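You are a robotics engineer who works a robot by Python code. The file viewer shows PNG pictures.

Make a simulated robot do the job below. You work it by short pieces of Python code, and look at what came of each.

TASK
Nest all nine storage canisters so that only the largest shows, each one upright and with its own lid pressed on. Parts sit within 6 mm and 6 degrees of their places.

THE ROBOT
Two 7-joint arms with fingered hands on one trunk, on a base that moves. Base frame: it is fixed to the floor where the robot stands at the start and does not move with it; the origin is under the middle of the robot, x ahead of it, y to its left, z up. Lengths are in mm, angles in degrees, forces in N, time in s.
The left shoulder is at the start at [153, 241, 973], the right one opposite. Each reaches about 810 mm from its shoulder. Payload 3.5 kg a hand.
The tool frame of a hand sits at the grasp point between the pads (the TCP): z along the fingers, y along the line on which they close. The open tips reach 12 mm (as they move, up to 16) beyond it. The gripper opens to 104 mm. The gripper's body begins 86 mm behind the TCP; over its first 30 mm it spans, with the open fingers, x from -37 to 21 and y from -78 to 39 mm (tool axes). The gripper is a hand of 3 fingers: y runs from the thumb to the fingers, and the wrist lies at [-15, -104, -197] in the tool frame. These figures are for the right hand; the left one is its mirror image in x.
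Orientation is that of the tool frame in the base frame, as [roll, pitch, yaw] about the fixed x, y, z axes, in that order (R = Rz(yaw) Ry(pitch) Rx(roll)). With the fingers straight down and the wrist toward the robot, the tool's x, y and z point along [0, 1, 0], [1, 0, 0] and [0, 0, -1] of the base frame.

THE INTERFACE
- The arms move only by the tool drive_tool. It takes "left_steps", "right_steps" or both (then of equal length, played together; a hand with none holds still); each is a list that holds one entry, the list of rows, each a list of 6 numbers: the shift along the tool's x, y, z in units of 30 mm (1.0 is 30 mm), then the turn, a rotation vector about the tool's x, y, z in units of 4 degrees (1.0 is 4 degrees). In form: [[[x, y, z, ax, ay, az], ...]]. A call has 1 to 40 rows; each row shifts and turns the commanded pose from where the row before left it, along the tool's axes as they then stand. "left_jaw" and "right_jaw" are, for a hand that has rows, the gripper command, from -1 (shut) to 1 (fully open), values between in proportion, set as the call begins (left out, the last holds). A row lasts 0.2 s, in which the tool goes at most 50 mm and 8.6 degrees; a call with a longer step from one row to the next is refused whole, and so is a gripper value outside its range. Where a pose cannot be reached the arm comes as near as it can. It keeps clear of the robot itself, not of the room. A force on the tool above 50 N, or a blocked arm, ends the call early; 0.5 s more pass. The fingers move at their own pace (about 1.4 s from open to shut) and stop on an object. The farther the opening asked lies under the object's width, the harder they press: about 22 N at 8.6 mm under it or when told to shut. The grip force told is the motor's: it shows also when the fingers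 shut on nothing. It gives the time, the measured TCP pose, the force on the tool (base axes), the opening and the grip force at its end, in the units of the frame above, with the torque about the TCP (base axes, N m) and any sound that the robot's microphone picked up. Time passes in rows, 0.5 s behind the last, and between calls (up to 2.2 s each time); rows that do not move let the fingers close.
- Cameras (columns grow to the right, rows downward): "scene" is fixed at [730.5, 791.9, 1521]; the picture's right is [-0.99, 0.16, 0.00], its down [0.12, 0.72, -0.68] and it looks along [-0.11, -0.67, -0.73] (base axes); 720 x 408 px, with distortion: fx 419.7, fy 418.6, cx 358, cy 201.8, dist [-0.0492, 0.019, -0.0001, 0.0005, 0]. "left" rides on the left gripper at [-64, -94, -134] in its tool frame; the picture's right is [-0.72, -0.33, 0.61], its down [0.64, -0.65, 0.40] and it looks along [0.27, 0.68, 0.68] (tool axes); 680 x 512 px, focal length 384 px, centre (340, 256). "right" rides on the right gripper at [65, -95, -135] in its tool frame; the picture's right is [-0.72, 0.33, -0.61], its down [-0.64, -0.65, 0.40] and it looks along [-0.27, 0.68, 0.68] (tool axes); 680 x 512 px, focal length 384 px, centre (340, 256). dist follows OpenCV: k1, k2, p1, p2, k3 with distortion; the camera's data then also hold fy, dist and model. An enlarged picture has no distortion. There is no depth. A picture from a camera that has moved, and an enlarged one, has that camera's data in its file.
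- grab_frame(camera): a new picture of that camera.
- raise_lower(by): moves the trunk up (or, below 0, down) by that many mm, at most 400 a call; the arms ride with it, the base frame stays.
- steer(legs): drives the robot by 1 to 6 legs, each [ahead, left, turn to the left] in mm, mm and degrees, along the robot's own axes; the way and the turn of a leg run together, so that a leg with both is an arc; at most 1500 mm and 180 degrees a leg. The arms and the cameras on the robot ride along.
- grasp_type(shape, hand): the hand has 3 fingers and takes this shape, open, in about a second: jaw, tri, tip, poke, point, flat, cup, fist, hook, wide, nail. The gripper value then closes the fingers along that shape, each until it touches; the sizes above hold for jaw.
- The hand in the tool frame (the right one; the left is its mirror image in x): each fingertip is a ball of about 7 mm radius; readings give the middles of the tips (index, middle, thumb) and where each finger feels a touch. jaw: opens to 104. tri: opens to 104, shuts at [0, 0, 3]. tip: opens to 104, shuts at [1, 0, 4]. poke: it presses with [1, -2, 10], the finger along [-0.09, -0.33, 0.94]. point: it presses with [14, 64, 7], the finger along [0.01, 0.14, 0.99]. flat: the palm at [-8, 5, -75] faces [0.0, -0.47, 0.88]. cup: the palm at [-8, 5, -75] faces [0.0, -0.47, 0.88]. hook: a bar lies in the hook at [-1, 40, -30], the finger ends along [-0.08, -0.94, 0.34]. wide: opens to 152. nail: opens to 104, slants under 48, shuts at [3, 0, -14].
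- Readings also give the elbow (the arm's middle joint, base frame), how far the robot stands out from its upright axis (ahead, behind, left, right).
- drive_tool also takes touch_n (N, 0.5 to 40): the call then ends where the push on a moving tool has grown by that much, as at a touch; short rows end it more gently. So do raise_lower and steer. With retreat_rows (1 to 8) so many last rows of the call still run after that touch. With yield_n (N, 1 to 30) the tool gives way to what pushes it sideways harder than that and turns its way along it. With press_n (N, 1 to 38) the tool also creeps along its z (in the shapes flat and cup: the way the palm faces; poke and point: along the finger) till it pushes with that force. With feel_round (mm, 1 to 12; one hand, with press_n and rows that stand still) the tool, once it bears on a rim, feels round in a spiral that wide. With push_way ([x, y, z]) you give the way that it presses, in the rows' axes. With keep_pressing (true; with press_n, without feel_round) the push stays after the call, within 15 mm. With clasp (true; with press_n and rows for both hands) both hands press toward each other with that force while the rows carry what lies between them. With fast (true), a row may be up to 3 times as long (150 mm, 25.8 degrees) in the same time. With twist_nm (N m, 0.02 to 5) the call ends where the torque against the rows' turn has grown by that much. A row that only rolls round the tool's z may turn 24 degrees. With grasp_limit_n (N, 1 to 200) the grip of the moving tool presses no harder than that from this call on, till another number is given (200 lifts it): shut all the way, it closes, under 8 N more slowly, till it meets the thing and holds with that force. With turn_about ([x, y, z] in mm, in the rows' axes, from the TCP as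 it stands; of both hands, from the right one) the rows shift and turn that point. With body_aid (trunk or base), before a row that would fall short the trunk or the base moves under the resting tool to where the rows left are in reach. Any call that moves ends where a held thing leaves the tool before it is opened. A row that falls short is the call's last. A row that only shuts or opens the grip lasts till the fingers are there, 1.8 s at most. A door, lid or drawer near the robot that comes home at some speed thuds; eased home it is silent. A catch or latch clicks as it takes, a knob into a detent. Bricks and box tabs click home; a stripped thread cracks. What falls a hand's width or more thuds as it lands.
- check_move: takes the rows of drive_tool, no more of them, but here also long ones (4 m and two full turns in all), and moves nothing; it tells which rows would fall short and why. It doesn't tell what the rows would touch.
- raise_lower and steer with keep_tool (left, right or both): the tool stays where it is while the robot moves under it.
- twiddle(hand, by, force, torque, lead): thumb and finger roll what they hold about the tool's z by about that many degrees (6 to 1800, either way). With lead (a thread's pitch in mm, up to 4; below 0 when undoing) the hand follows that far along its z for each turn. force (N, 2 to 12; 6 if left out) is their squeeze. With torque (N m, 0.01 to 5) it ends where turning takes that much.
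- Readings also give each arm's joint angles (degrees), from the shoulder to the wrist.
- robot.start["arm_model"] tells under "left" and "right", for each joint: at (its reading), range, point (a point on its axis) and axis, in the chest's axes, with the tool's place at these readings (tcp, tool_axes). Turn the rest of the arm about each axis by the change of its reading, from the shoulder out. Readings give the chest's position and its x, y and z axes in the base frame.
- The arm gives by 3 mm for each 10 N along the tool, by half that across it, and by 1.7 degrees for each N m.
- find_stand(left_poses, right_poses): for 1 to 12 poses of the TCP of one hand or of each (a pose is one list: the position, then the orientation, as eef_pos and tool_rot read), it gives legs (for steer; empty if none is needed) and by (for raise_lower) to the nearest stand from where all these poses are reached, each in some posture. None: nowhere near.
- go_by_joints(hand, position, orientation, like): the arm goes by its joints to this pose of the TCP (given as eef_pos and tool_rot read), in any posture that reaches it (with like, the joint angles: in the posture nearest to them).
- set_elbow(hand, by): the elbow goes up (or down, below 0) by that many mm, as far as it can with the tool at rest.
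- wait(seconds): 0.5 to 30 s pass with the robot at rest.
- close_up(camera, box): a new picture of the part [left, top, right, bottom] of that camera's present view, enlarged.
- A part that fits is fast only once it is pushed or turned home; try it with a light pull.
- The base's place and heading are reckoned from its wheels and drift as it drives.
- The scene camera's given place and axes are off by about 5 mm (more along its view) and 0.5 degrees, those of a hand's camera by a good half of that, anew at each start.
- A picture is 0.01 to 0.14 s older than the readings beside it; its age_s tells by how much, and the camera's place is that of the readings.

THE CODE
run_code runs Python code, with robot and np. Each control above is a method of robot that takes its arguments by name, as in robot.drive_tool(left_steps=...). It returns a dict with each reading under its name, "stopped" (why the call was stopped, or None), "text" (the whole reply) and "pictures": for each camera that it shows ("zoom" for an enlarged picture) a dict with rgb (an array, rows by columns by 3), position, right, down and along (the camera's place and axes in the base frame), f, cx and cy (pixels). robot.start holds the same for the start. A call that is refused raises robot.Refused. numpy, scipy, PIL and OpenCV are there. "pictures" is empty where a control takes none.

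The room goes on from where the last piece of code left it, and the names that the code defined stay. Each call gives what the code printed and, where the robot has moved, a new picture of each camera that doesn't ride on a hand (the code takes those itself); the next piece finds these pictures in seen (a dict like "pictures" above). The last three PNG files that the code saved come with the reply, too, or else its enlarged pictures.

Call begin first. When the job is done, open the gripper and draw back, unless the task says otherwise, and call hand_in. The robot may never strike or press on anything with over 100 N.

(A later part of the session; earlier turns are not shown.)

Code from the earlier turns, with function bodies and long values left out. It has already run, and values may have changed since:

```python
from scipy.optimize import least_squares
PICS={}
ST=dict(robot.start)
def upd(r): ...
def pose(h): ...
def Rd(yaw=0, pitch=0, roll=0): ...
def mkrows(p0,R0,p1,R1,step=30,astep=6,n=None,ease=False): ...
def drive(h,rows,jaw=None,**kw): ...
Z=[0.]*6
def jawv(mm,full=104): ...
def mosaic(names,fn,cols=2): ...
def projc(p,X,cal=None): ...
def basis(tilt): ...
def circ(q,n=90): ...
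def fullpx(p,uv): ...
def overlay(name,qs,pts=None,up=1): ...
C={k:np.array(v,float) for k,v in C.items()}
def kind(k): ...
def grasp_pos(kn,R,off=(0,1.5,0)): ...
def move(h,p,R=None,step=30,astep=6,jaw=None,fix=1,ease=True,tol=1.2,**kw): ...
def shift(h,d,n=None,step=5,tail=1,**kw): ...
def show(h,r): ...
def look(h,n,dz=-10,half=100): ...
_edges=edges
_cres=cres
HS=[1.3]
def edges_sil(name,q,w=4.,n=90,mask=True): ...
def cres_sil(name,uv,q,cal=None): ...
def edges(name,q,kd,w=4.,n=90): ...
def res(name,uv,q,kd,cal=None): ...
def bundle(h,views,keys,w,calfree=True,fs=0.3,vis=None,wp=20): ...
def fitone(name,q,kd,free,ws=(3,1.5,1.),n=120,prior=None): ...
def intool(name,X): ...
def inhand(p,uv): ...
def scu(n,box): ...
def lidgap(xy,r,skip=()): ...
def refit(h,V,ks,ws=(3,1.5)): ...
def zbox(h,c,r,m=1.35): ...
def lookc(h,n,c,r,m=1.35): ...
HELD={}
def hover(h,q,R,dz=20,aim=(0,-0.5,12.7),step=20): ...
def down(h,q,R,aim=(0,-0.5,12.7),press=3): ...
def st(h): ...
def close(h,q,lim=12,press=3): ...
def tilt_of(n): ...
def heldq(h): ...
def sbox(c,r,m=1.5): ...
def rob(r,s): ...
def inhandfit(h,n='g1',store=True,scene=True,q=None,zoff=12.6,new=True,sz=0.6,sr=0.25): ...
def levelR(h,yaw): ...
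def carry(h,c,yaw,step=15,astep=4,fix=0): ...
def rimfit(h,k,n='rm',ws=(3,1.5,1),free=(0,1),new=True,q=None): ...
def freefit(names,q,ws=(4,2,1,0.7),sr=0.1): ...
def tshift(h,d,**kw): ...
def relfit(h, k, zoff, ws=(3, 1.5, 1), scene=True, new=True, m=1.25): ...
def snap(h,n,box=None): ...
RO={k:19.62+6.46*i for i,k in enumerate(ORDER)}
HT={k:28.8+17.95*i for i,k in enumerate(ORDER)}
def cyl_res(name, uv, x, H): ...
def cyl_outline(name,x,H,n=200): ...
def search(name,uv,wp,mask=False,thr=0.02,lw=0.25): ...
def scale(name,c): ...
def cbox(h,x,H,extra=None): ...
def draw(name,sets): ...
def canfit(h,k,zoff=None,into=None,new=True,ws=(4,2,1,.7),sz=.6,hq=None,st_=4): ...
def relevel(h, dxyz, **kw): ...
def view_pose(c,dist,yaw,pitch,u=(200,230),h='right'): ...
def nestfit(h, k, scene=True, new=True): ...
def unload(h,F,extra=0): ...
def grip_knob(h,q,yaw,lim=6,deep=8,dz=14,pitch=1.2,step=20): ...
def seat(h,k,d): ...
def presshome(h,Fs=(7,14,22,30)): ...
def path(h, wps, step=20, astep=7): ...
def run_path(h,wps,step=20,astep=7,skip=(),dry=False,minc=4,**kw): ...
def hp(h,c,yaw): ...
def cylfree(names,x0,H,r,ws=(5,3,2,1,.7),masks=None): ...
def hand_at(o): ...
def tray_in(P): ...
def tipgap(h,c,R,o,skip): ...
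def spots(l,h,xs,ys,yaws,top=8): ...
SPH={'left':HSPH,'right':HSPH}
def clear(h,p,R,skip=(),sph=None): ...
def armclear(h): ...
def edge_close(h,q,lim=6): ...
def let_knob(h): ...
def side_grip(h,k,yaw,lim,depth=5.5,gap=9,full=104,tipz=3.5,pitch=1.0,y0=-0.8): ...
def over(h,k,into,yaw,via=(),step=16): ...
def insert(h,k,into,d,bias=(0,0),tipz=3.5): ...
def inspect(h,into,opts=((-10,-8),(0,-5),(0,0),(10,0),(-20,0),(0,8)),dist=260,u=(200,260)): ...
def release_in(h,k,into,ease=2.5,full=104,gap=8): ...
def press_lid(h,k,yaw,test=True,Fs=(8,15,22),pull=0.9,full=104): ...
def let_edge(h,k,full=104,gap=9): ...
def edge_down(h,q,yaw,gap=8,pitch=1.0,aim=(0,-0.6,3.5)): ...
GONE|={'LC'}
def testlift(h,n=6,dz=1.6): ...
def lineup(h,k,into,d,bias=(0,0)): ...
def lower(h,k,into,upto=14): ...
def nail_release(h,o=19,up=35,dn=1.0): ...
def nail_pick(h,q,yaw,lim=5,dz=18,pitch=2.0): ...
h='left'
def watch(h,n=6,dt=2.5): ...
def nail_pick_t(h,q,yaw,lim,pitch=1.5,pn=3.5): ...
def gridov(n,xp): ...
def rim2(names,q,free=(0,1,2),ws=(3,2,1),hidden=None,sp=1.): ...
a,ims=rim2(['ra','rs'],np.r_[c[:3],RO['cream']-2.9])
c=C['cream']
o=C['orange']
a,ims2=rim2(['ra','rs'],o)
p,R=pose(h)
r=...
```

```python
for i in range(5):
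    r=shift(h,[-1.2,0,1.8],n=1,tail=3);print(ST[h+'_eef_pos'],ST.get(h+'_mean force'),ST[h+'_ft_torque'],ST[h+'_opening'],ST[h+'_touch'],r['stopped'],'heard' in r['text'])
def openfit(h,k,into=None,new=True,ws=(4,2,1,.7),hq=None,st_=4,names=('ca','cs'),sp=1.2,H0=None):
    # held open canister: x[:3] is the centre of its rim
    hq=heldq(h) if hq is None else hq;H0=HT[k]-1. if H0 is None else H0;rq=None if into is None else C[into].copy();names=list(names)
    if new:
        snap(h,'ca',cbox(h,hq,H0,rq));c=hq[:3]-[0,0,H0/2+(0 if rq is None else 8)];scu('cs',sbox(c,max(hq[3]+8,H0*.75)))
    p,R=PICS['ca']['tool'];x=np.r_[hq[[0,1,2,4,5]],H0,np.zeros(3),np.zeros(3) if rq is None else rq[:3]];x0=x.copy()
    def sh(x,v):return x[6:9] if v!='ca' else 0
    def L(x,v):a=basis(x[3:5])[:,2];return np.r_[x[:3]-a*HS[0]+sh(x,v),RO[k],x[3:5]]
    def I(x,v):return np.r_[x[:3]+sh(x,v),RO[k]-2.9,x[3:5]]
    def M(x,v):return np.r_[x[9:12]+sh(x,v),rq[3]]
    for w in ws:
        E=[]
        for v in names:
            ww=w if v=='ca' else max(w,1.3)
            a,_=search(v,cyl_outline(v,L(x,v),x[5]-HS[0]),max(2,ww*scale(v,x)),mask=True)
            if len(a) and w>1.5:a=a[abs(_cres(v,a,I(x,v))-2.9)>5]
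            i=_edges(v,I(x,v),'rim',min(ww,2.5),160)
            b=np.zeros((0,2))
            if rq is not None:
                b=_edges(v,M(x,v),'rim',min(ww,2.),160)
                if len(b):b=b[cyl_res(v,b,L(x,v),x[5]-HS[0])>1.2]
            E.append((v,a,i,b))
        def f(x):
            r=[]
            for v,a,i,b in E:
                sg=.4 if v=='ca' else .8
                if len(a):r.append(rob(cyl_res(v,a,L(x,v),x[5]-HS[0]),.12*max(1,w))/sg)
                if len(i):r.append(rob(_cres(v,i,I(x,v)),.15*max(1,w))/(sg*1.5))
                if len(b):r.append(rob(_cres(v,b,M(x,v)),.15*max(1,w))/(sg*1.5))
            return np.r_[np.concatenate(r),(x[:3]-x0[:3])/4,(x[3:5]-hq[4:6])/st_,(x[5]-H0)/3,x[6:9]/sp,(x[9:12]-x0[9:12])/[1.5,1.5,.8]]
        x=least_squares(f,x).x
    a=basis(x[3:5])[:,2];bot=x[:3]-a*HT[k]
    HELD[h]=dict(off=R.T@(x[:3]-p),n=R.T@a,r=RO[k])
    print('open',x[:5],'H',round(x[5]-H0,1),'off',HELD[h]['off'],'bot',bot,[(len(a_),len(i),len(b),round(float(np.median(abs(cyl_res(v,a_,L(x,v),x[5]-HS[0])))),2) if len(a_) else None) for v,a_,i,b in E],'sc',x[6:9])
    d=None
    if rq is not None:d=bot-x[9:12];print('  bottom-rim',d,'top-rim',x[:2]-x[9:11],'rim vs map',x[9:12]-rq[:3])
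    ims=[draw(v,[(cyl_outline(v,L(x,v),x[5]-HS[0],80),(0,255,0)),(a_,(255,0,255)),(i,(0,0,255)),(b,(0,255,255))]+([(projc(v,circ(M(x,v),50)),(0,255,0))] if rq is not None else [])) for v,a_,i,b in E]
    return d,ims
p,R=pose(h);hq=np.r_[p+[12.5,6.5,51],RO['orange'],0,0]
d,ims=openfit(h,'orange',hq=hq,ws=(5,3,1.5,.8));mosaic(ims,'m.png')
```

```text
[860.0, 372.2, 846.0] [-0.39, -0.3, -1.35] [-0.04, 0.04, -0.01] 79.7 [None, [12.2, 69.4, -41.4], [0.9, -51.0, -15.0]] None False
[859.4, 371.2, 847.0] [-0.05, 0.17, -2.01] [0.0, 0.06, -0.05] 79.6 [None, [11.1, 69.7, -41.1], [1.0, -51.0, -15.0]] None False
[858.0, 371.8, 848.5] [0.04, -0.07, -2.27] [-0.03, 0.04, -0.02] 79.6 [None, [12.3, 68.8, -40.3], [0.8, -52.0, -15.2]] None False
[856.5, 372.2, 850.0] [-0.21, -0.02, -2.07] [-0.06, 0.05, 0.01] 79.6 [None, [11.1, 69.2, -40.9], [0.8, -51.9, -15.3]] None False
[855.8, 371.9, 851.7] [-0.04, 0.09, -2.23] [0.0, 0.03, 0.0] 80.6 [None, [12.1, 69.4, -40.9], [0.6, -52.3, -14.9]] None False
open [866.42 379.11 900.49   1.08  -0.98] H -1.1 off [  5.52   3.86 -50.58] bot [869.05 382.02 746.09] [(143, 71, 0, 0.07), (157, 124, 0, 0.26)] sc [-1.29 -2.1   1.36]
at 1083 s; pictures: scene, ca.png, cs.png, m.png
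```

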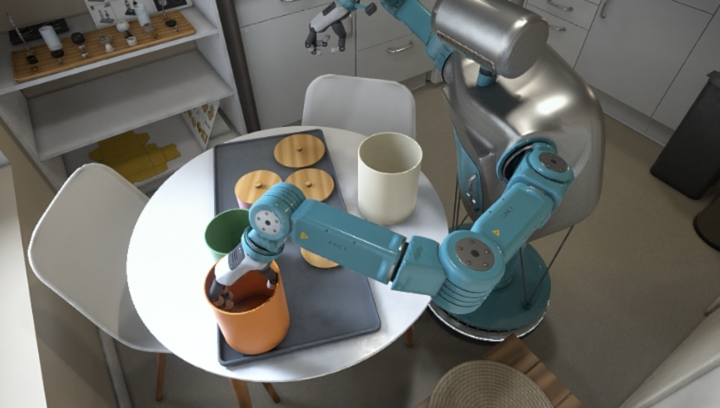

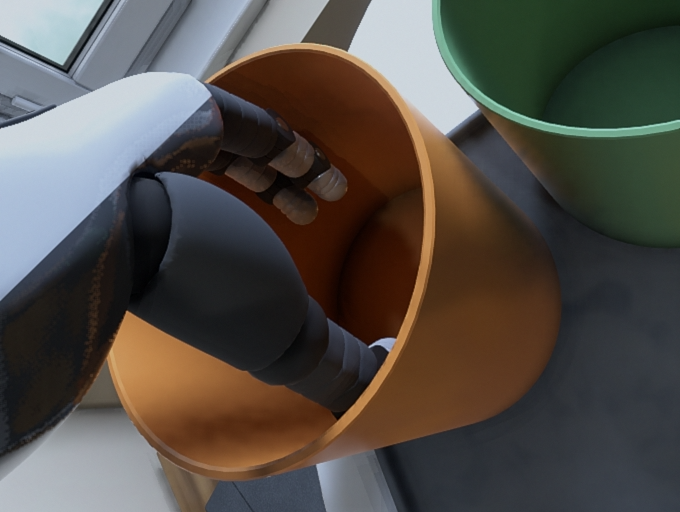

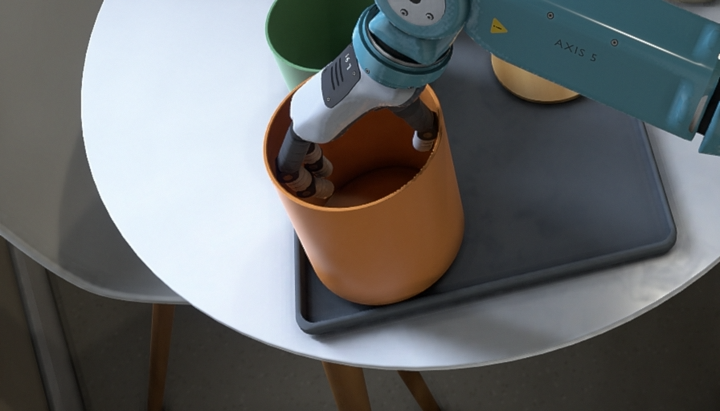

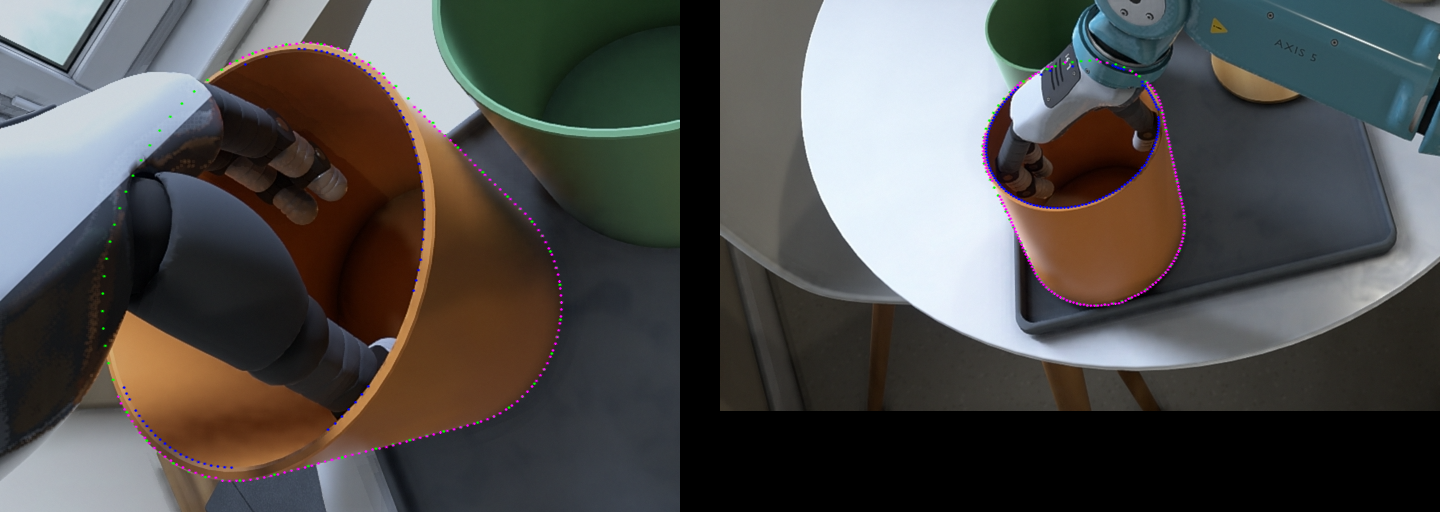

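```python
relevel(h,[-30,-4,0],step=5,tail=2)
d,ims=openfit(h,'orange')
for i in range(4):
    r=upd(robot.wait(seconds=4))
    print(ST['t'],ST[h+'_eef_pos'],ST.get(h+'_mean force'),ST[h+'_opening'],ST[h+'_touch'],ST[h+'_fingertips'],'heard' in r['text'],r['stopped'])
    d,ims=openfit(h,'orange')
mosaic(ims,'m.png')
```

```text
open [835.66 374.88 901.92   0.06  -0.22] H -1.3 off [  5.51   3.78 -50.54] bot [836.25 375.03 747.47] [(142, 69, 0, 0.07), (178, 120, 0, 0.18)] sc [-0.72 -2.41  1.88]
1088.5 [824.0, 366.9, 852.1] [-0.11, -0.07, -2.07] 79.9 [None, [12.7, 69.2, -40.8], [1.1, -51.8, -14.9]] [[-5.8, 47.9, 4.0], [11.3, 47.2, 4.7], [1.7, -33.6, 2.9]] False None
open [835.68 374.9  901.86   0.09  -0.26] H -1.2 off [  5.52   3.76 -50.55] bot [836.38 375.16 747.41] [(137, 72, 0, 0.07), (179, 125, 0, 0.18)] sc [-0.64 -2.08  1.73]
1092.5 [824.0, 366.9, 852.1] [-0.06, 0.07, -2.13] 80.1 [None, [10.3, 69.6, -40.8], [1.9, -51.6, -15.4]] [[-5.8, 47.9, 4.0], [11.4, 47.4, 3.8], [1.7, -33.6, 2.9]] False None
open [835.77 374.87 901.86  -0.02  -0.28] H -1.1 off [  5.47   3.84 -50.57] bot [836.53 374.81 747.42] [(142, 70, 0, 0.08), (176, 126, 0, 0.17)] sc [-0.64 -2.16  1.69]
1096.5 [824.0, 366.9, 852.1] [0.14, -0.02, -2.22] 79.6 [None, [11.0, 69.8, -40.2], [1.1, -50.6, -14.5]] [[-5.8, 47.9, 4.0], [10.3, 47.3, 4.1], [1.7, -33.6, 2.9]] False None
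open [835.86 374.73 901.93   0.02  -0.36] H -1.2 off [  5.31   3.91 -50.65] bot [836.84 374.77 747.48] [(135, 69, 0, 0.07), (178, 123, 0, 0.18)] sc [-0.66 -2.03  1.66]
1100.5 [824.0, 366.9, 852.1] [0.05, 0.11, -2.14] 80.2 [None, [10.9, 68.8, -40.7], [1.2, -51.6, -15.1]] [[-5.8, 47.9, 4.0], [11.1, 47.9, 3.7], [1.7, -33.6, 2.9]] False None
open [835.85 374.78 901.85   0.02  -0.34] H -1.2 off [  5.37   3.91 -50.57] bot [836.76 374.83 747.4 ] [(134, 72, 0, 0.07), (178, 124, 0, 0.18)] sc [-0.71 -2.03  1.65]
at 1101 s; pictures: scene, ca.png, cs.png, m.png
```

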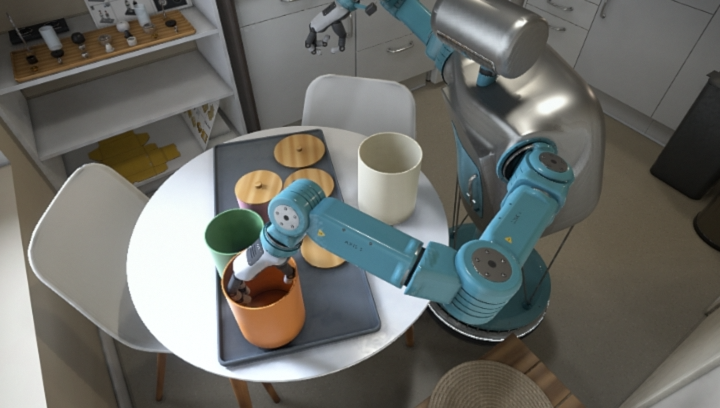

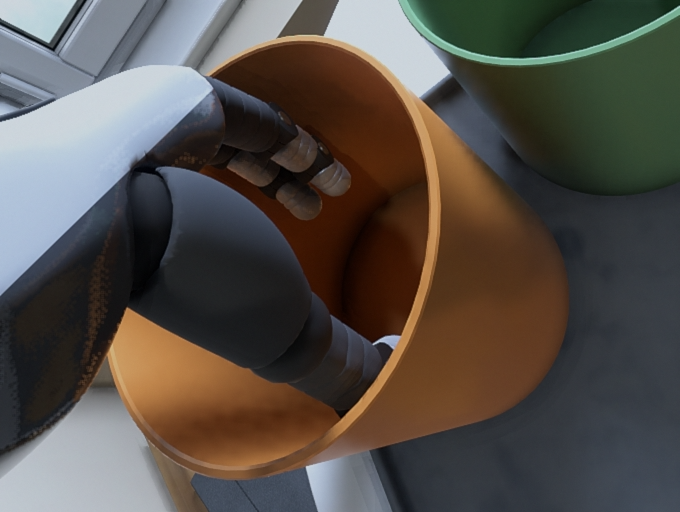

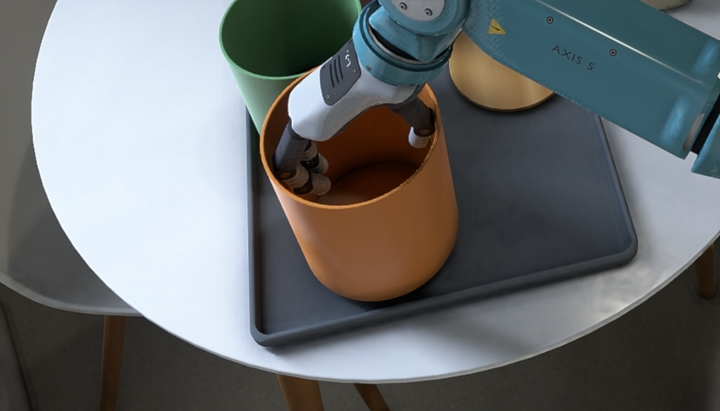

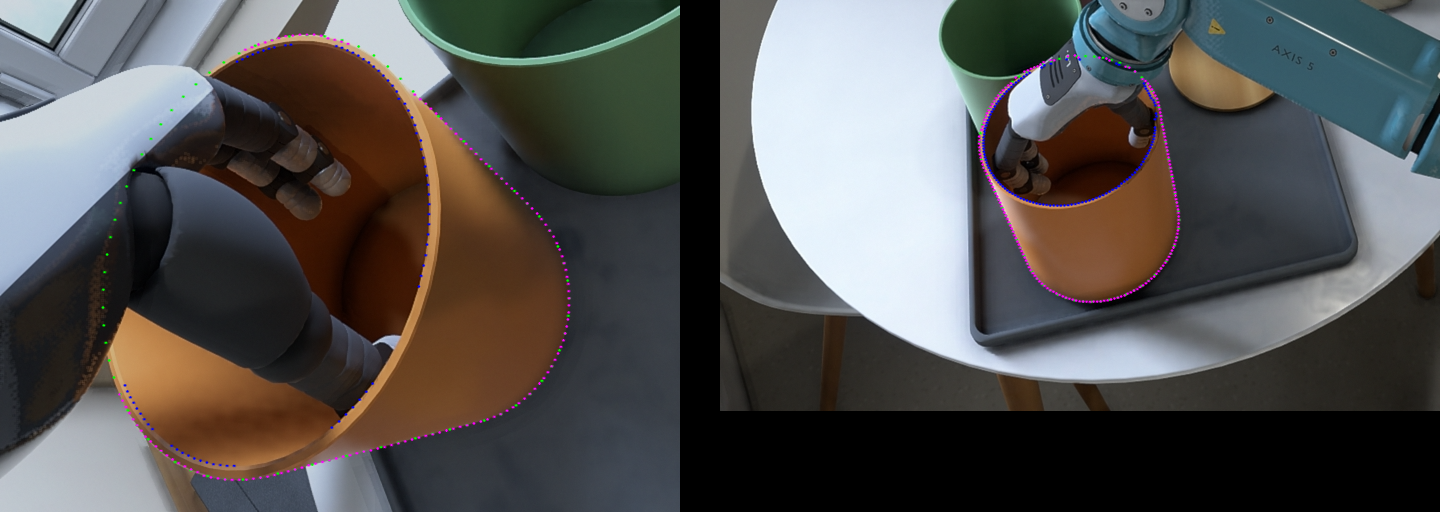

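```python
GONE.add('orange');q=heldq(h);c=C['cream'];zt=c[2]+16+HT['orange']
W=[hp(h,[q[0]-10,q[1],950],8),hp(h,[q[0]-35,q[1]-5,zt],5),hp(h,[690,260,zt+3],-28),hp(h,[c[0],c[1],zt],-62)]
print(run_path(h,W+[hp(h,[c[0],c[1],c[2]-16],-62)],step=30,astep=8,dry=True,skip=['cream']))
run_path(h,W,step=16,astep=3.5);drive(h,[Z]*3);st(h)
d,ims=openfit(h,'orange',into='cream',sp=2.);mosaic(ims,'m.png')
```

```text
rows 28 {} every row is in reach
True
  [ 534.5  104.8 1029. ] [-170.1    1.1   28.4] F [-0.5, 0.0, -1.4] mF [0.09, 0.18, -2.23] T [0.03, 0.04, -0.01] open 79.9 gf 0.0 stop None
    left_fingertips: [[-5.8, 47.9, 4.0], [11.2, 47.0, 3.4], [1.7, -33.6, 2.9]] | left_touch: [-, [12.4, 68.7, -41.6], [0.5, -50.8, -15.2]]
open [ 545.52   96.64 1077.21    0.2     0.54] H -1.0 off [  5.91   4.06 -50.4 ] bot [544.07  97.17 922.76] [(139, 95, 57, 0.06), (109, 69, 77, 0.09)] sc [ 3.15 -1.1  -1.36]
  bottom-rim [ 2.16 -1.53 16.7 ] top-rim [ 3.61 -2.06] rim vs map [-1.05 -0.83 -0.02]
at 1109 s; pictures: scene, ca.png, cs.png, m.png
```

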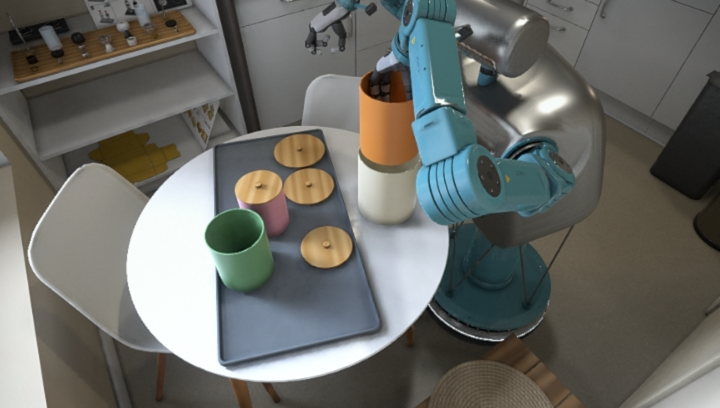

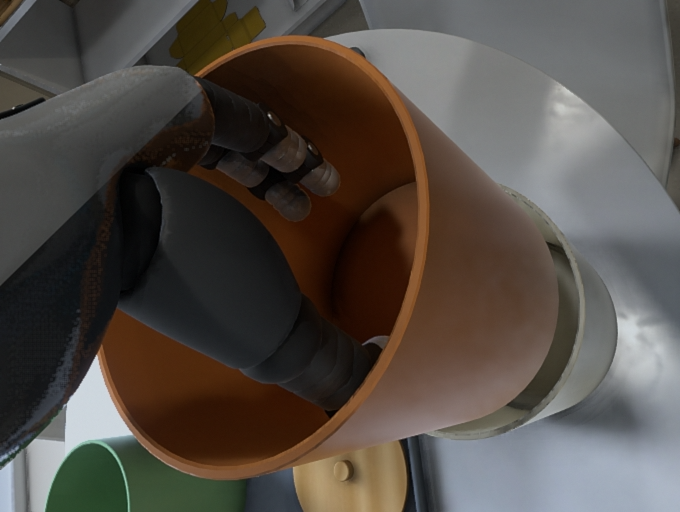

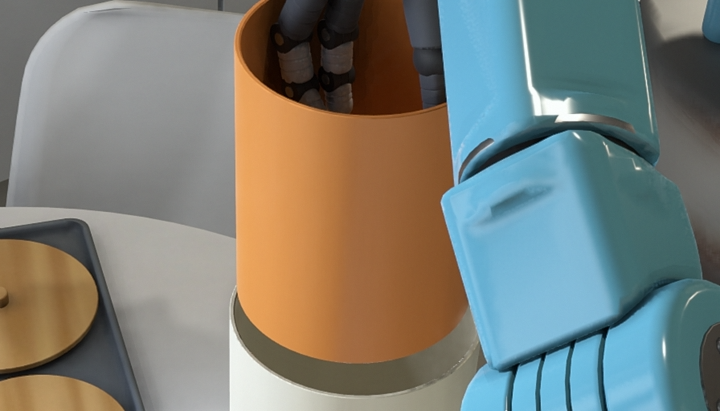

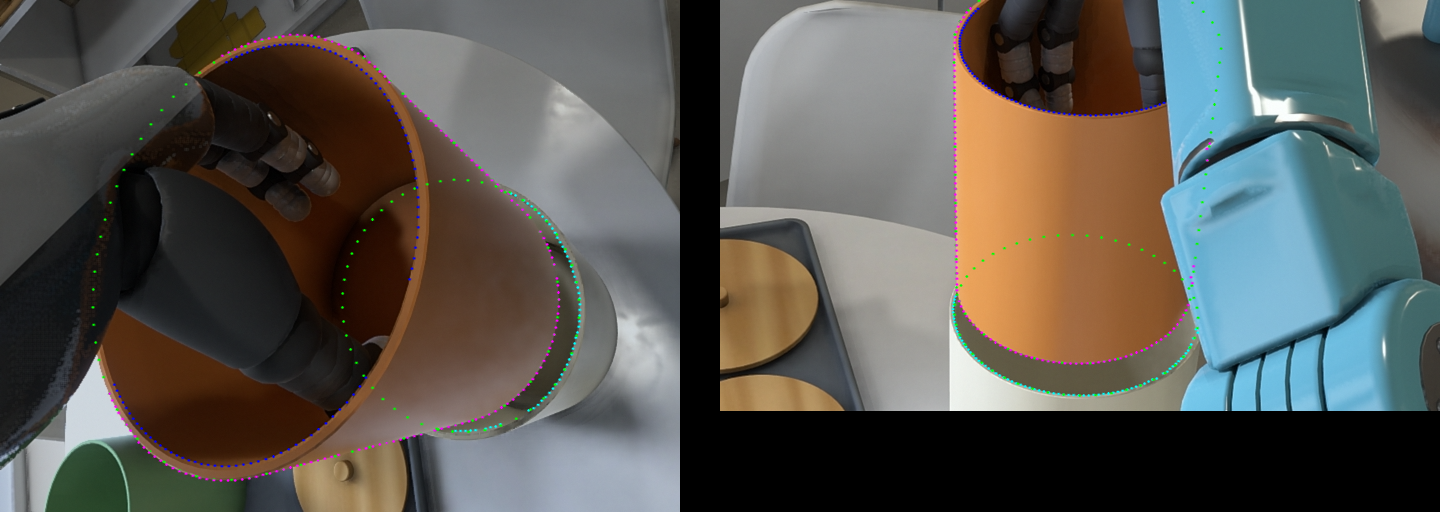

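```python
C['cream'][:2]=[542.3,99.0]
def lineup_o(h,k,into,d,bias=(0,0),gap=7):
    for it in range(3):
        q=heldq(h);a=basis(q[4:6])[:,2];top=d[:2]+a[:2]*HT[k]
        relevel(h,[bias[0]-top[0],bias[1]-top[1],-(d[2]-gap)],tail=2)
        d,ims=openfit(h,k,into=into,ws=(2.5,1.5,.8),sp=2.)
        if np.linalg.norm(d[:2]-np.array(bias))<1.4 and np.linalg.norm(heldq(h)[4:6])<0.9:return True,d,ims
    return False,d,ims
ok,d,ims=lineup_o(h,'orange','cream',d)
if ok:
    p0,R0=pose(h)
    for dz in (50,100):
        p,R=pose(h);e=p0+[0,0,-dz]-p;e[:2]*=.6
        r=shift(h,e,step=4.5,touch_n=2,tail=0);print(ST[h+'_eef_pos'],ST[h+'_tool_rot'],ST[h+'_contact_force'],r['stopped'],'heard' in r['text'])
        if r['stopped']:break
    drive(h,[Z]*3);st(h)
    q=heldq(h);d,ims=openfit(h,'orange',into='cream',ws=(2.5,1.5,.8),sp=2.,H0=q[2]-C['cream'][2]+5)
mosaic(ims,'m.png')
```

```text
open [ 541.31   98.5  1068.7     0.07    0.21] H -0.8 off [  5.8    4.05 -50.46] bot [540.74  98.7  914.25] [(138, 94, 51, 0.06), (45, 43, 56, 0.32)] sc [ 2.9   0.31 -1.53]
  bottom-rim [-0.71  1.01  8.12] top-rim [-0.15  0.8 ] rim vs map [-0.85 -1.31  0.04]
[530.8, 107.6, 969.2] [-170.2, 0.7, 28.3] [0.1, -0.2, -1.6] None False
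[528.3, 109.1, 919.7] [-170.2, 0.7, 28.3] [0.4, 0.0, -1.6] None False
  [528.4 109.  919.9] [-170.2    0.7   28.4] F [1.0, -0.5, -1.7] mF [-0.14, 0.08, -2.07] T [0.02, 0.04, -0.02] open 80.5 gf 0.1 stop None
    left_fingertips: [[-5.8, 47.9, 4.0], [11.5, 47.8, 3.7], [1.7, -33.6, 2.9]] | left_touch: [-, [10.9, 68.6, -41.4], [1.4, -51.6, -15.3]]
open [540.24 100.41 968.69   0.25   0.39] H 2.4 off [  5.79   4.04 -50.39] bot [539.19 101.08 814.25] [(132, 94, 24, 0.16), (50, 51, 10, 1.15)] sc [ 1.41 -0.46  0.04]
  bottom-rim [ -1.57   1.28 -91.99] top-rim [-0.53  0.61] rim vs map [-1.53  0.8   0.15]
at 1116 s; pictures: scene, ca.png, cs.png, m.png
```

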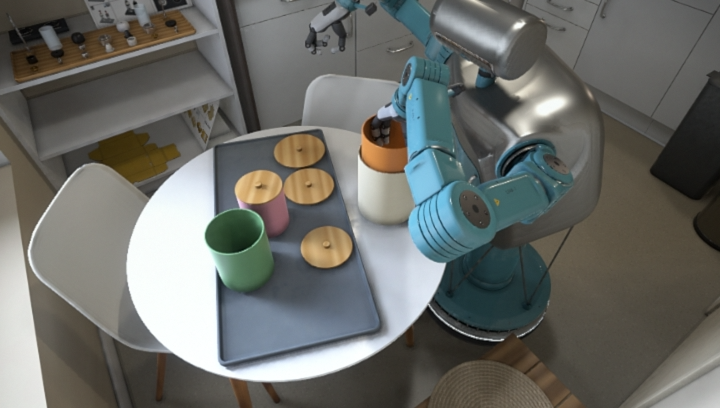

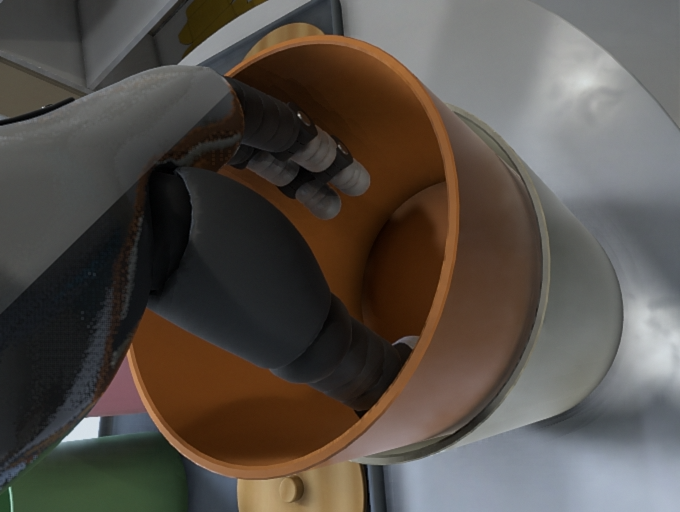

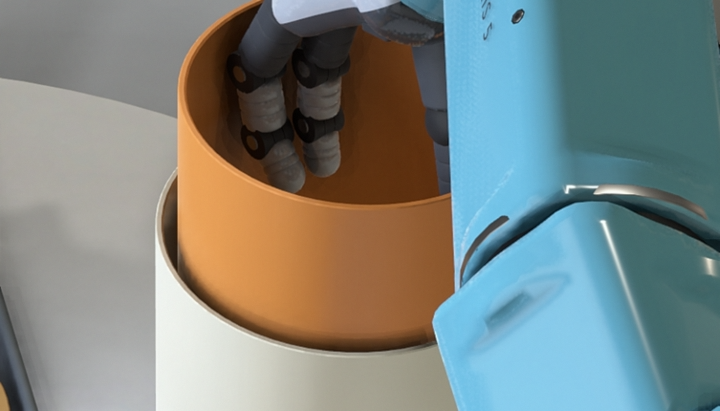

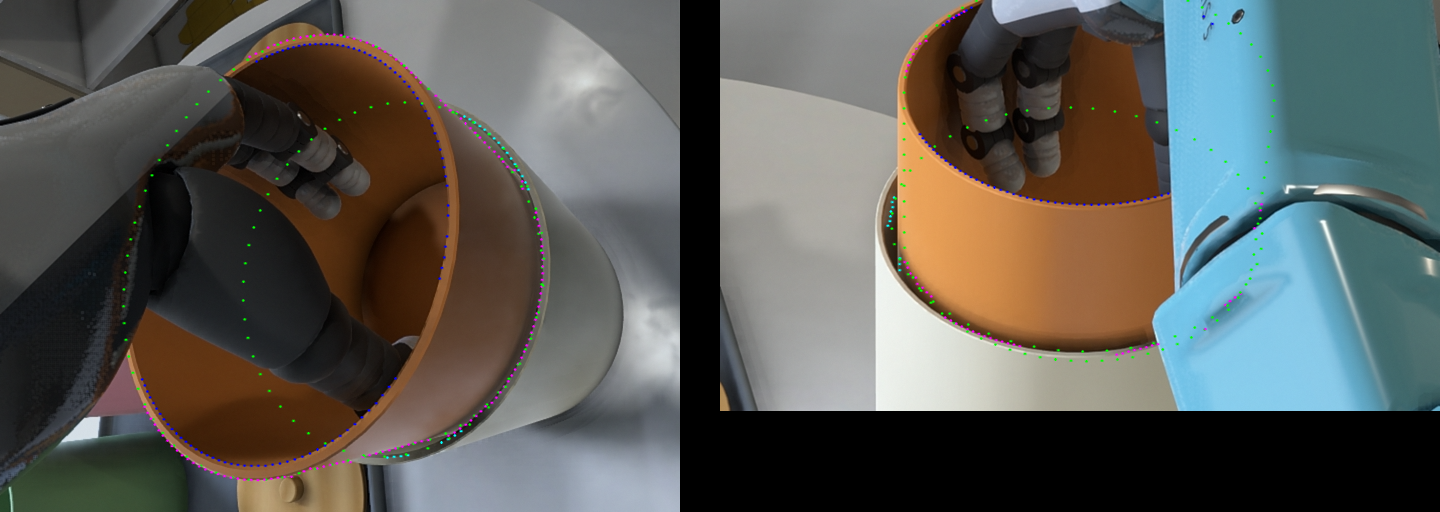

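```python
def rimrim(h,k,into,hq=None,scene=True,ws=(2.5,1.5,.8),new=True):
    hq=heldq(h) if hq is None else hq;rq=C[into].copy();names=['na']+(['ns'] if scene else [])
    if new:
        lookc(h,'na',rq,rq[3]+3,1.2)
        if scene:scu('ns',sbox(rq,rq[3]*.8))
    x=np.r_[hq[:3],rq[:3],0,0,0];x0=x.copy()
    def I(x,v):return np.r_[x[:3]+(x[6:9] if v=='ns' else 0),RO[k]-2.9]
    def M(x,v):return np.r_[x[3:6]+(x[6:9] if v=='ns' else 0),rq[3]]
    x[6:9]=SCO
    for w in ws:
        E=[]
        for v in names:
            ww=w if v=='na' else max(w,1.3)
            a=_edges(v,I(x,v),'rim',ww,160);b=_edges(v,M(x,v),'rim',ww,160)
            if x[2]>x[5]:
                if len(b):b=b[_cres(v,b,I(x,v))>4]
            elif len(a):a=a[_cres(v,a,M(x,v))<-3.5]
            E.append((v,a,b))
        def f(x):
            r=[]
            for v,a,b in E:
                sg=.45 if v=='na' else .9
                if len(a):r.append(rob(_cres(v,a,I(x,v)),.15*max(1,w))/sg)
                if len(b):r.append(rob(_cres(v,b,M(x,v)),.15*max(1,w))/sg)
            return np.r_[np.concatenate(r),(x[:3]-x0[:3])/[3,3,1],(x[3:6]-rq[:3])/[3,3,1],(x[6:9]-SCO)/1.5]
        x=least_squares(f,x).x
    d=x[:3]-x[3:6];print('inner-outer',d,'inner',x[:3],'outer',x[3:6],[(len(a),len(b)) for v,a,b in E],'sc',x[6:])
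    return d,x,[overlay(v,[I(x,v),M(x,v)],np.vstack([a,b])) for v,a,b in E]
SCO=np.array([2.3,-0.6,-0.5])
q=heldq(h)
r=shift(h,[2,-1,0],n=2,tail=0)
r=shift(h,[0,0,C['cream'][2]-q[2]-4],step=4,touch_n=2,tail=3);st(h)
d,x,ims=rimrim(h,'orange','cream');mosaic(ims,'m.png')
```

```text
[531.8 105.7 852.7] [-170.2    0.7   28.3] F [-0.2, 0.3, -2.3] mF [0.1, 0.04, -2.46] T [0.06, 0.04, -0.03] open 80.0 gf 0.0 stop None
    left_fingertips: [[-5.8, 47.9, 4.0], [11.0, 48.5, 4.3], [1.7, -33.6, 2.9]] | left_touch: [-, [11.0, 68.2, -41.4], [0.3, -51.0, -15.7]]
inner-outer [ 0.06 -1.76 -3.75] inner [543.03  97.42 901.92] outer [542.97  99.18 905.67] [(93, 92), (53, 82)] sc [ 2.14 -0.64 -0.72]
at 1121 s; pictures: scene, na.png, ns.png, m.png
```

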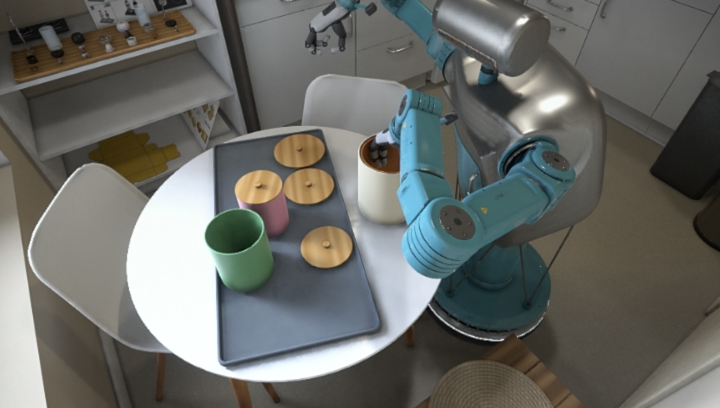

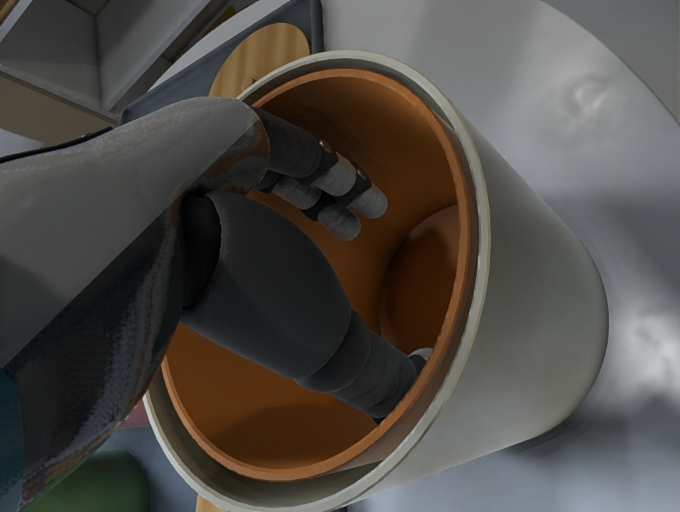

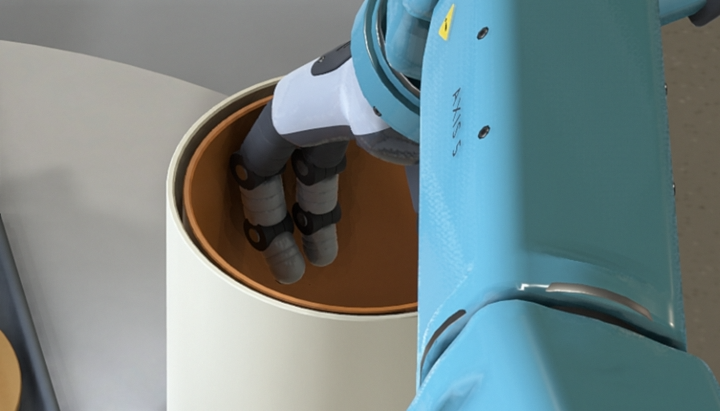

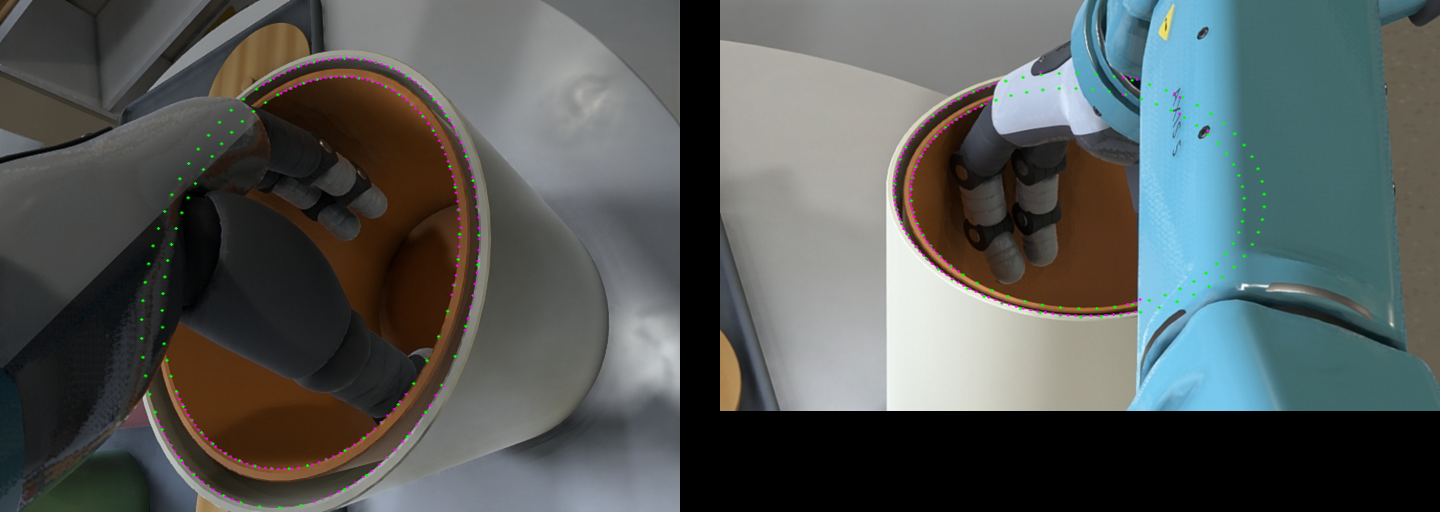

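```python
C['cream'][:3]=[542.9,99.2,905.6]
shift(h,[0.2,1.8,-3],n=2,tail=1)
r=shift(h,[0,0,-14],step=1.5,touch_n=1.8,tail=0);st(h)
drive(h,[Z]*3);st(h)
d,x,ims=rimrim(h,'orange','cream');mosaic(ims,'m.png')
```

```text
[530.3 107.4 840.8] [-170.3    0.7   28.4] F [0.3, -0.7, 0.8] mF [0.1, 0.04, -2.46] T [-0.07, -0.04, 0.01] open 79.7 gf 0.2 stop stopped in row 8 (left hand): the force on the tool changed by as much as was asked; the commanded pose now lies on the row's line, as far along as the tool got
    left_fingertips: [[-5.8, 47.9, 4.0], [10.8, 47.3, 4.1], [1.7, -33.6, 2.9]] | left_touch: [-, [11.3, 68.8, -40.9], [0.8, -51.3, -14.7]] | stopped in row 8 (left hand): the force on the tool changed by as much as was asked; the commanded pose now lies on the row's line, as far along as the tool got
  [530.3 107.4 840.8] [-170.3    0.7   28.4] F [0.4, 0.4, 0.5] mF [0.03, 0.02, -0.08] T [0.02, -0.02, 0.0] open 80.8 gf 0.0 stop None
    left_fingertips: [[-5.8, 47.9, 4.0], [11.0, 48.6, 4.3], [1.7, -33.6, 2.9]] | left_touch: [-, [11.5, 69.2, -41.0], [0.7, -51.8, -15.6]]
inner-outer [  0.08  -0.15 -14.86] inner [541.97  98.98 889.76] outer [541.89  99.12 904.63] [(61, 77), (33, 88)] sc [ 3.06 -1.34 -0.25]
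at 1125 s; pictures: scene, na.png, ns.png, m.png
```

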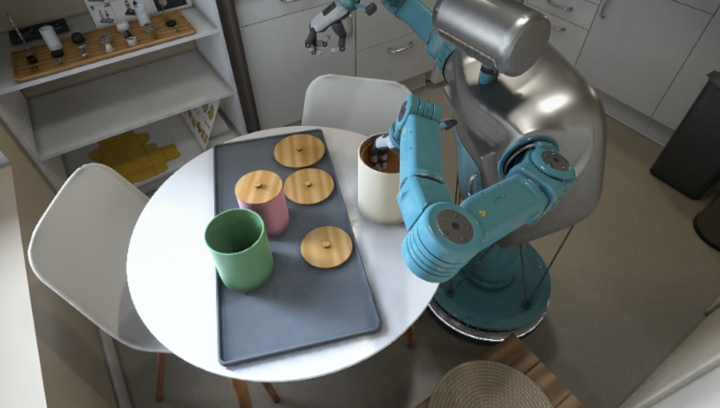

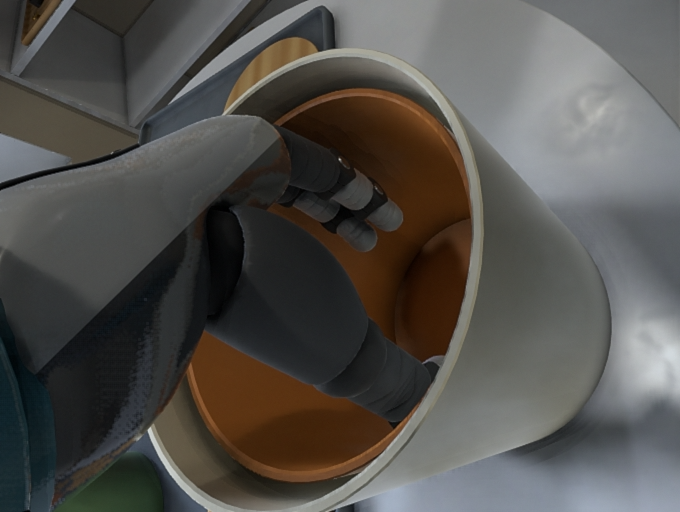

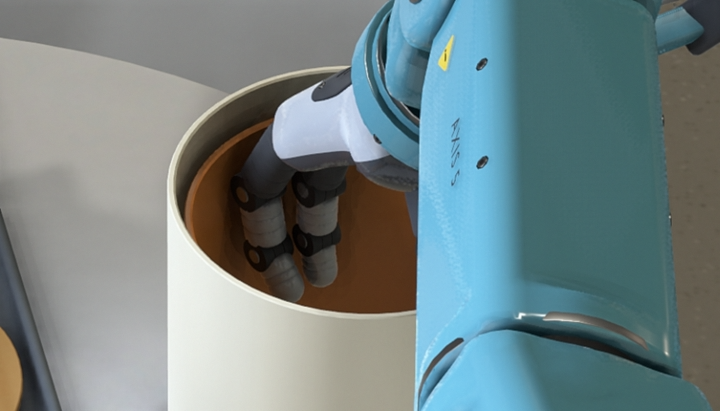

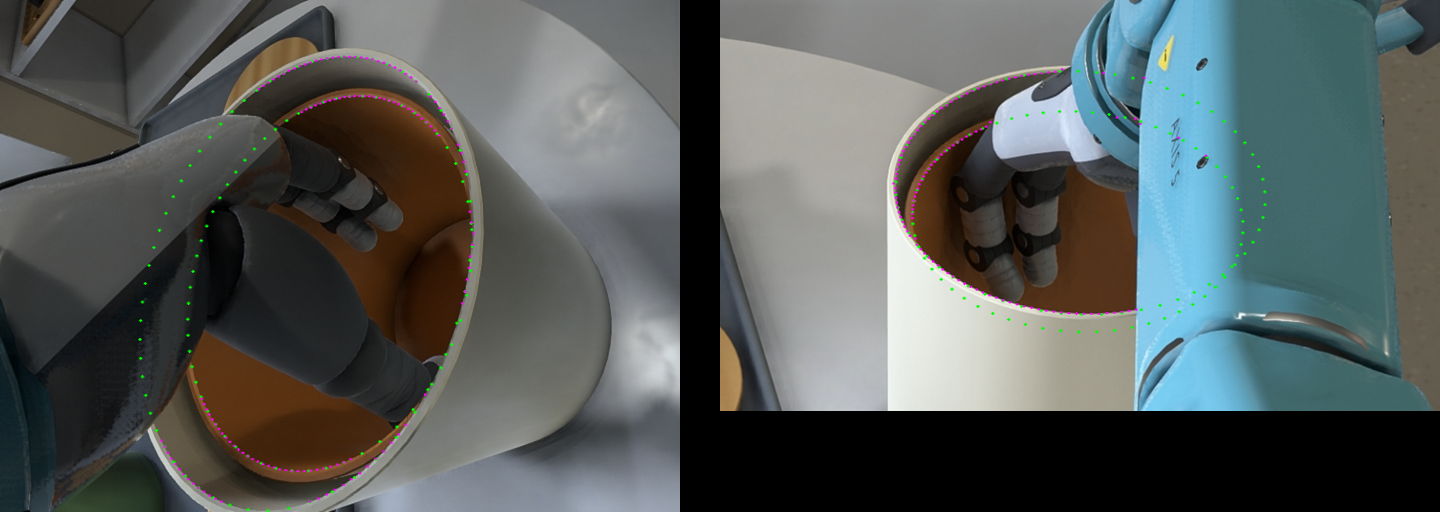

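```python
def in_release(h,os_,comp=(0.9,0.9,0),up=95):
    for o_,cy in zip(os_,comp):
        p,R=pose(h);v=R[:,1].copy();v[2]=0;v/=np.linalg.norm(v)
        r=drive(h,mkrows(p,R,p+v*cy,R,n=2)+[Z]*3,jawv(o_));print(o_,ST[h+'_opening'],ST[h+'_touch'] if h+'_touch' in ST else None,ST.get(h+'_mean force'),r['stopped'])
    HELD.pop(h,None)
    r=shift(h,[0,0,up],step=5,touch_n=2,tail=1);st(h)
    return r
in_release(h,(75,66,44))
cq=C['cream']
d,x,ims=rimrim(h,'orange','cream',hq=np.r_[cq[:2],cq[2]-15]);mosaic(ims,'m.png')
```

```text
75 71.6 [None, [10.5, 66.8, -39.5], [-0.9, -54.4, -17.3]] [0.03, 0.02, -0.08] stopped in row 3 (left hand): the held thing left the tool; the commanded pose is now the measured one
66 64.6 [None, None, [0.1, -53.4, -16.6]] [0.03, 0.02, -0.08] stopped in row 3 (left hand): the held thing left the tool; the commanded pose is now the measured one
44 44.3 [None, None, [0.1, -53.4, -16.6]] [-0.09, 0.0, 0.26] None
  [529.  108.9 936.7] [-170.2    0.8   28.4] F [0.5, 0.3, 0.2] mF [-0.09, 0.0, 0.26] T [-0.01, 0.03, -0.01] open 44.3 gf 0.0 stop None
    left_fingertips: [[-5.9, 29.1, 3.4], [11.5, 29.2, 3.4], [-0.3, -29.3, 2.7]]
inner-outer [ -0.96   2.54 -14.95] inner [541.68 101.89 890.73] outer [542.64  99.34 905.69] [(42, 86), (52, 111)] sc [ 2.43 -0.94 -0.81]
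at 1133 s; pictures: scene, na.png, ns.png, m.png
```

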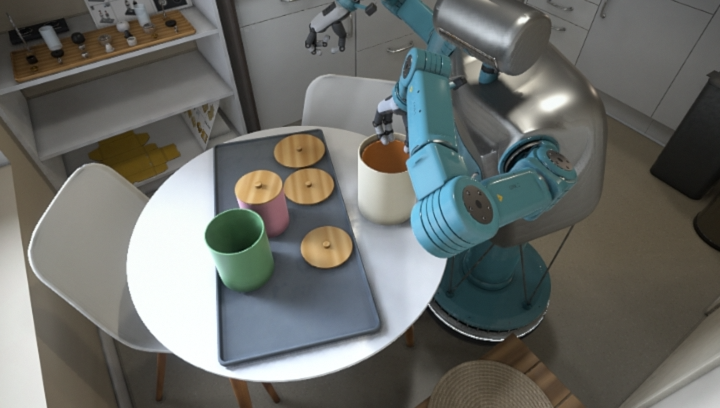

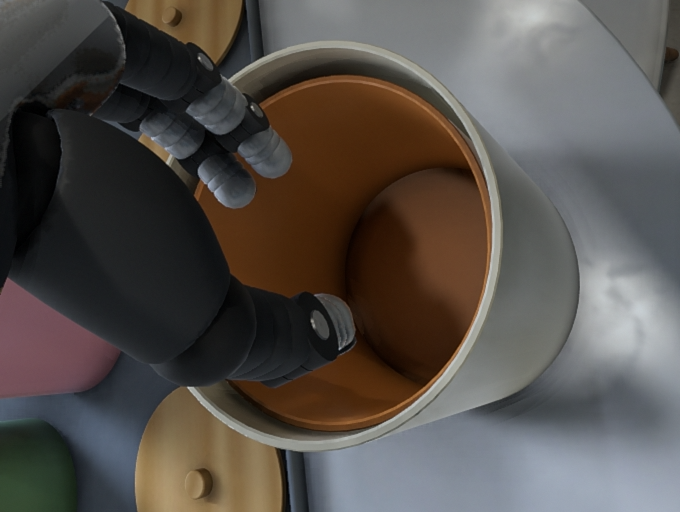

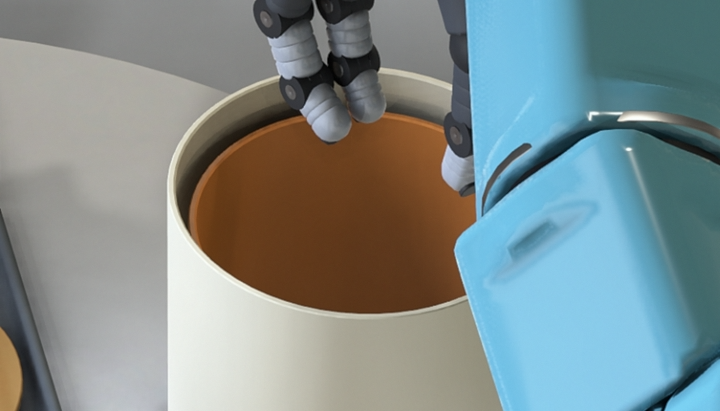

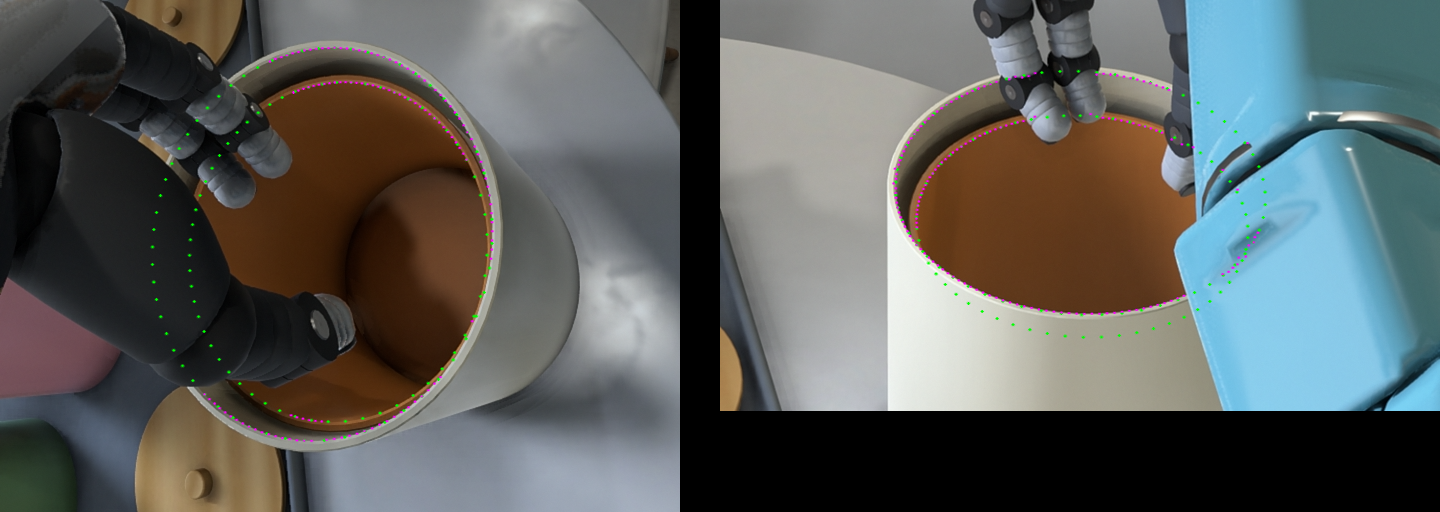

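```python
p,R=pose(h);tgt=np.array([530.3+1.0,107.4-2.5,843.])
r=shift(h,tgt-p,step=5,touch_n=2,tail=2);st(h)
p,R=pose(h)
if not r['stopped']:
    if np.linalg.norm((tgt-p)[:2])>0.9:shift(h,(tgt-p)*[.7,.7,0],n=1,tail=2)
    r=drive(h,[Z]*6,jawv(62));r=drive(h,[Z]*6,jawv(71));st(h)
    d,x,ims=rimrim(h,'orange','cream',hq=np.r_[cq[:2],cq[2]-15])
    r=drive(h,[Z]*6,jawv(44));r=drive(h,[Z]*3);st(h)
    d,x,ims=rimrim(h,'orange','cream',hq=np.r_[cq[:2],cq[2]-15])
mosaic(ims,'m.png')
```

```text
[531.1 103.8 842.8] [-170.2    0.8   28.4] F [0.6, -0.1, 0.1] mF [0.33, 0.0, -0.1] T [0.02, -0.01, 0.02] open 44.3 gf 0.1 stop None
    left_fingertips: [[-5.9, 29.1, 3.4], [11.5, 29.2, 3.4], [-0.3, -29.3, 2.7]]
  [532.2 105.3 843.3] [-170.     0.8   28.4] F [0.6, 0.0, -0.1] mF [-0.07, 0.46, -0.31] T [0.06, 0.02, 0.06] open 70.5 gf 0.1 stop None
    left_fingertips: [[-6.0, 41.9, 3.5], [10.6, 40.7, 3.8], [-0.1, -41.0, 3.2]] | left_touch: [-, [11.1, 65.3, -39.2], [-2.0, -54.2, -17.0]]
inner-outer [  1.06  -0.62 -14.85] inner [543.57  98.94 890.61] outer [542.51  99.56 905.46] [(68, 71), (27, 82)] sc [ 2.52 -1.04 -0.37]
  [532.2 105.3 843.4] [-170.2    0.6   28.4] F [0.2, -1.2, 0.1] mF [-0.03, 0.13, -0.22] T [0.02, 0.02, 0.01] open 45.0 gf 0.0 stop None
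    left_fingertips: [[-6.0, 29.4, 4.5], [11.3, 28.9, 4.9], [0.2, -29.5, 3.5]]
inner-outer [  1.01  -0.34 -14.85] inner [543.13  98.92 890.49] outer [542.12  99.26 905.35] [(66, 70), (29, 83)] sc [ 2.86 -1.02 -0.53]
at 1144 s; pictures: scene, na.png, ns.png, m.png
```

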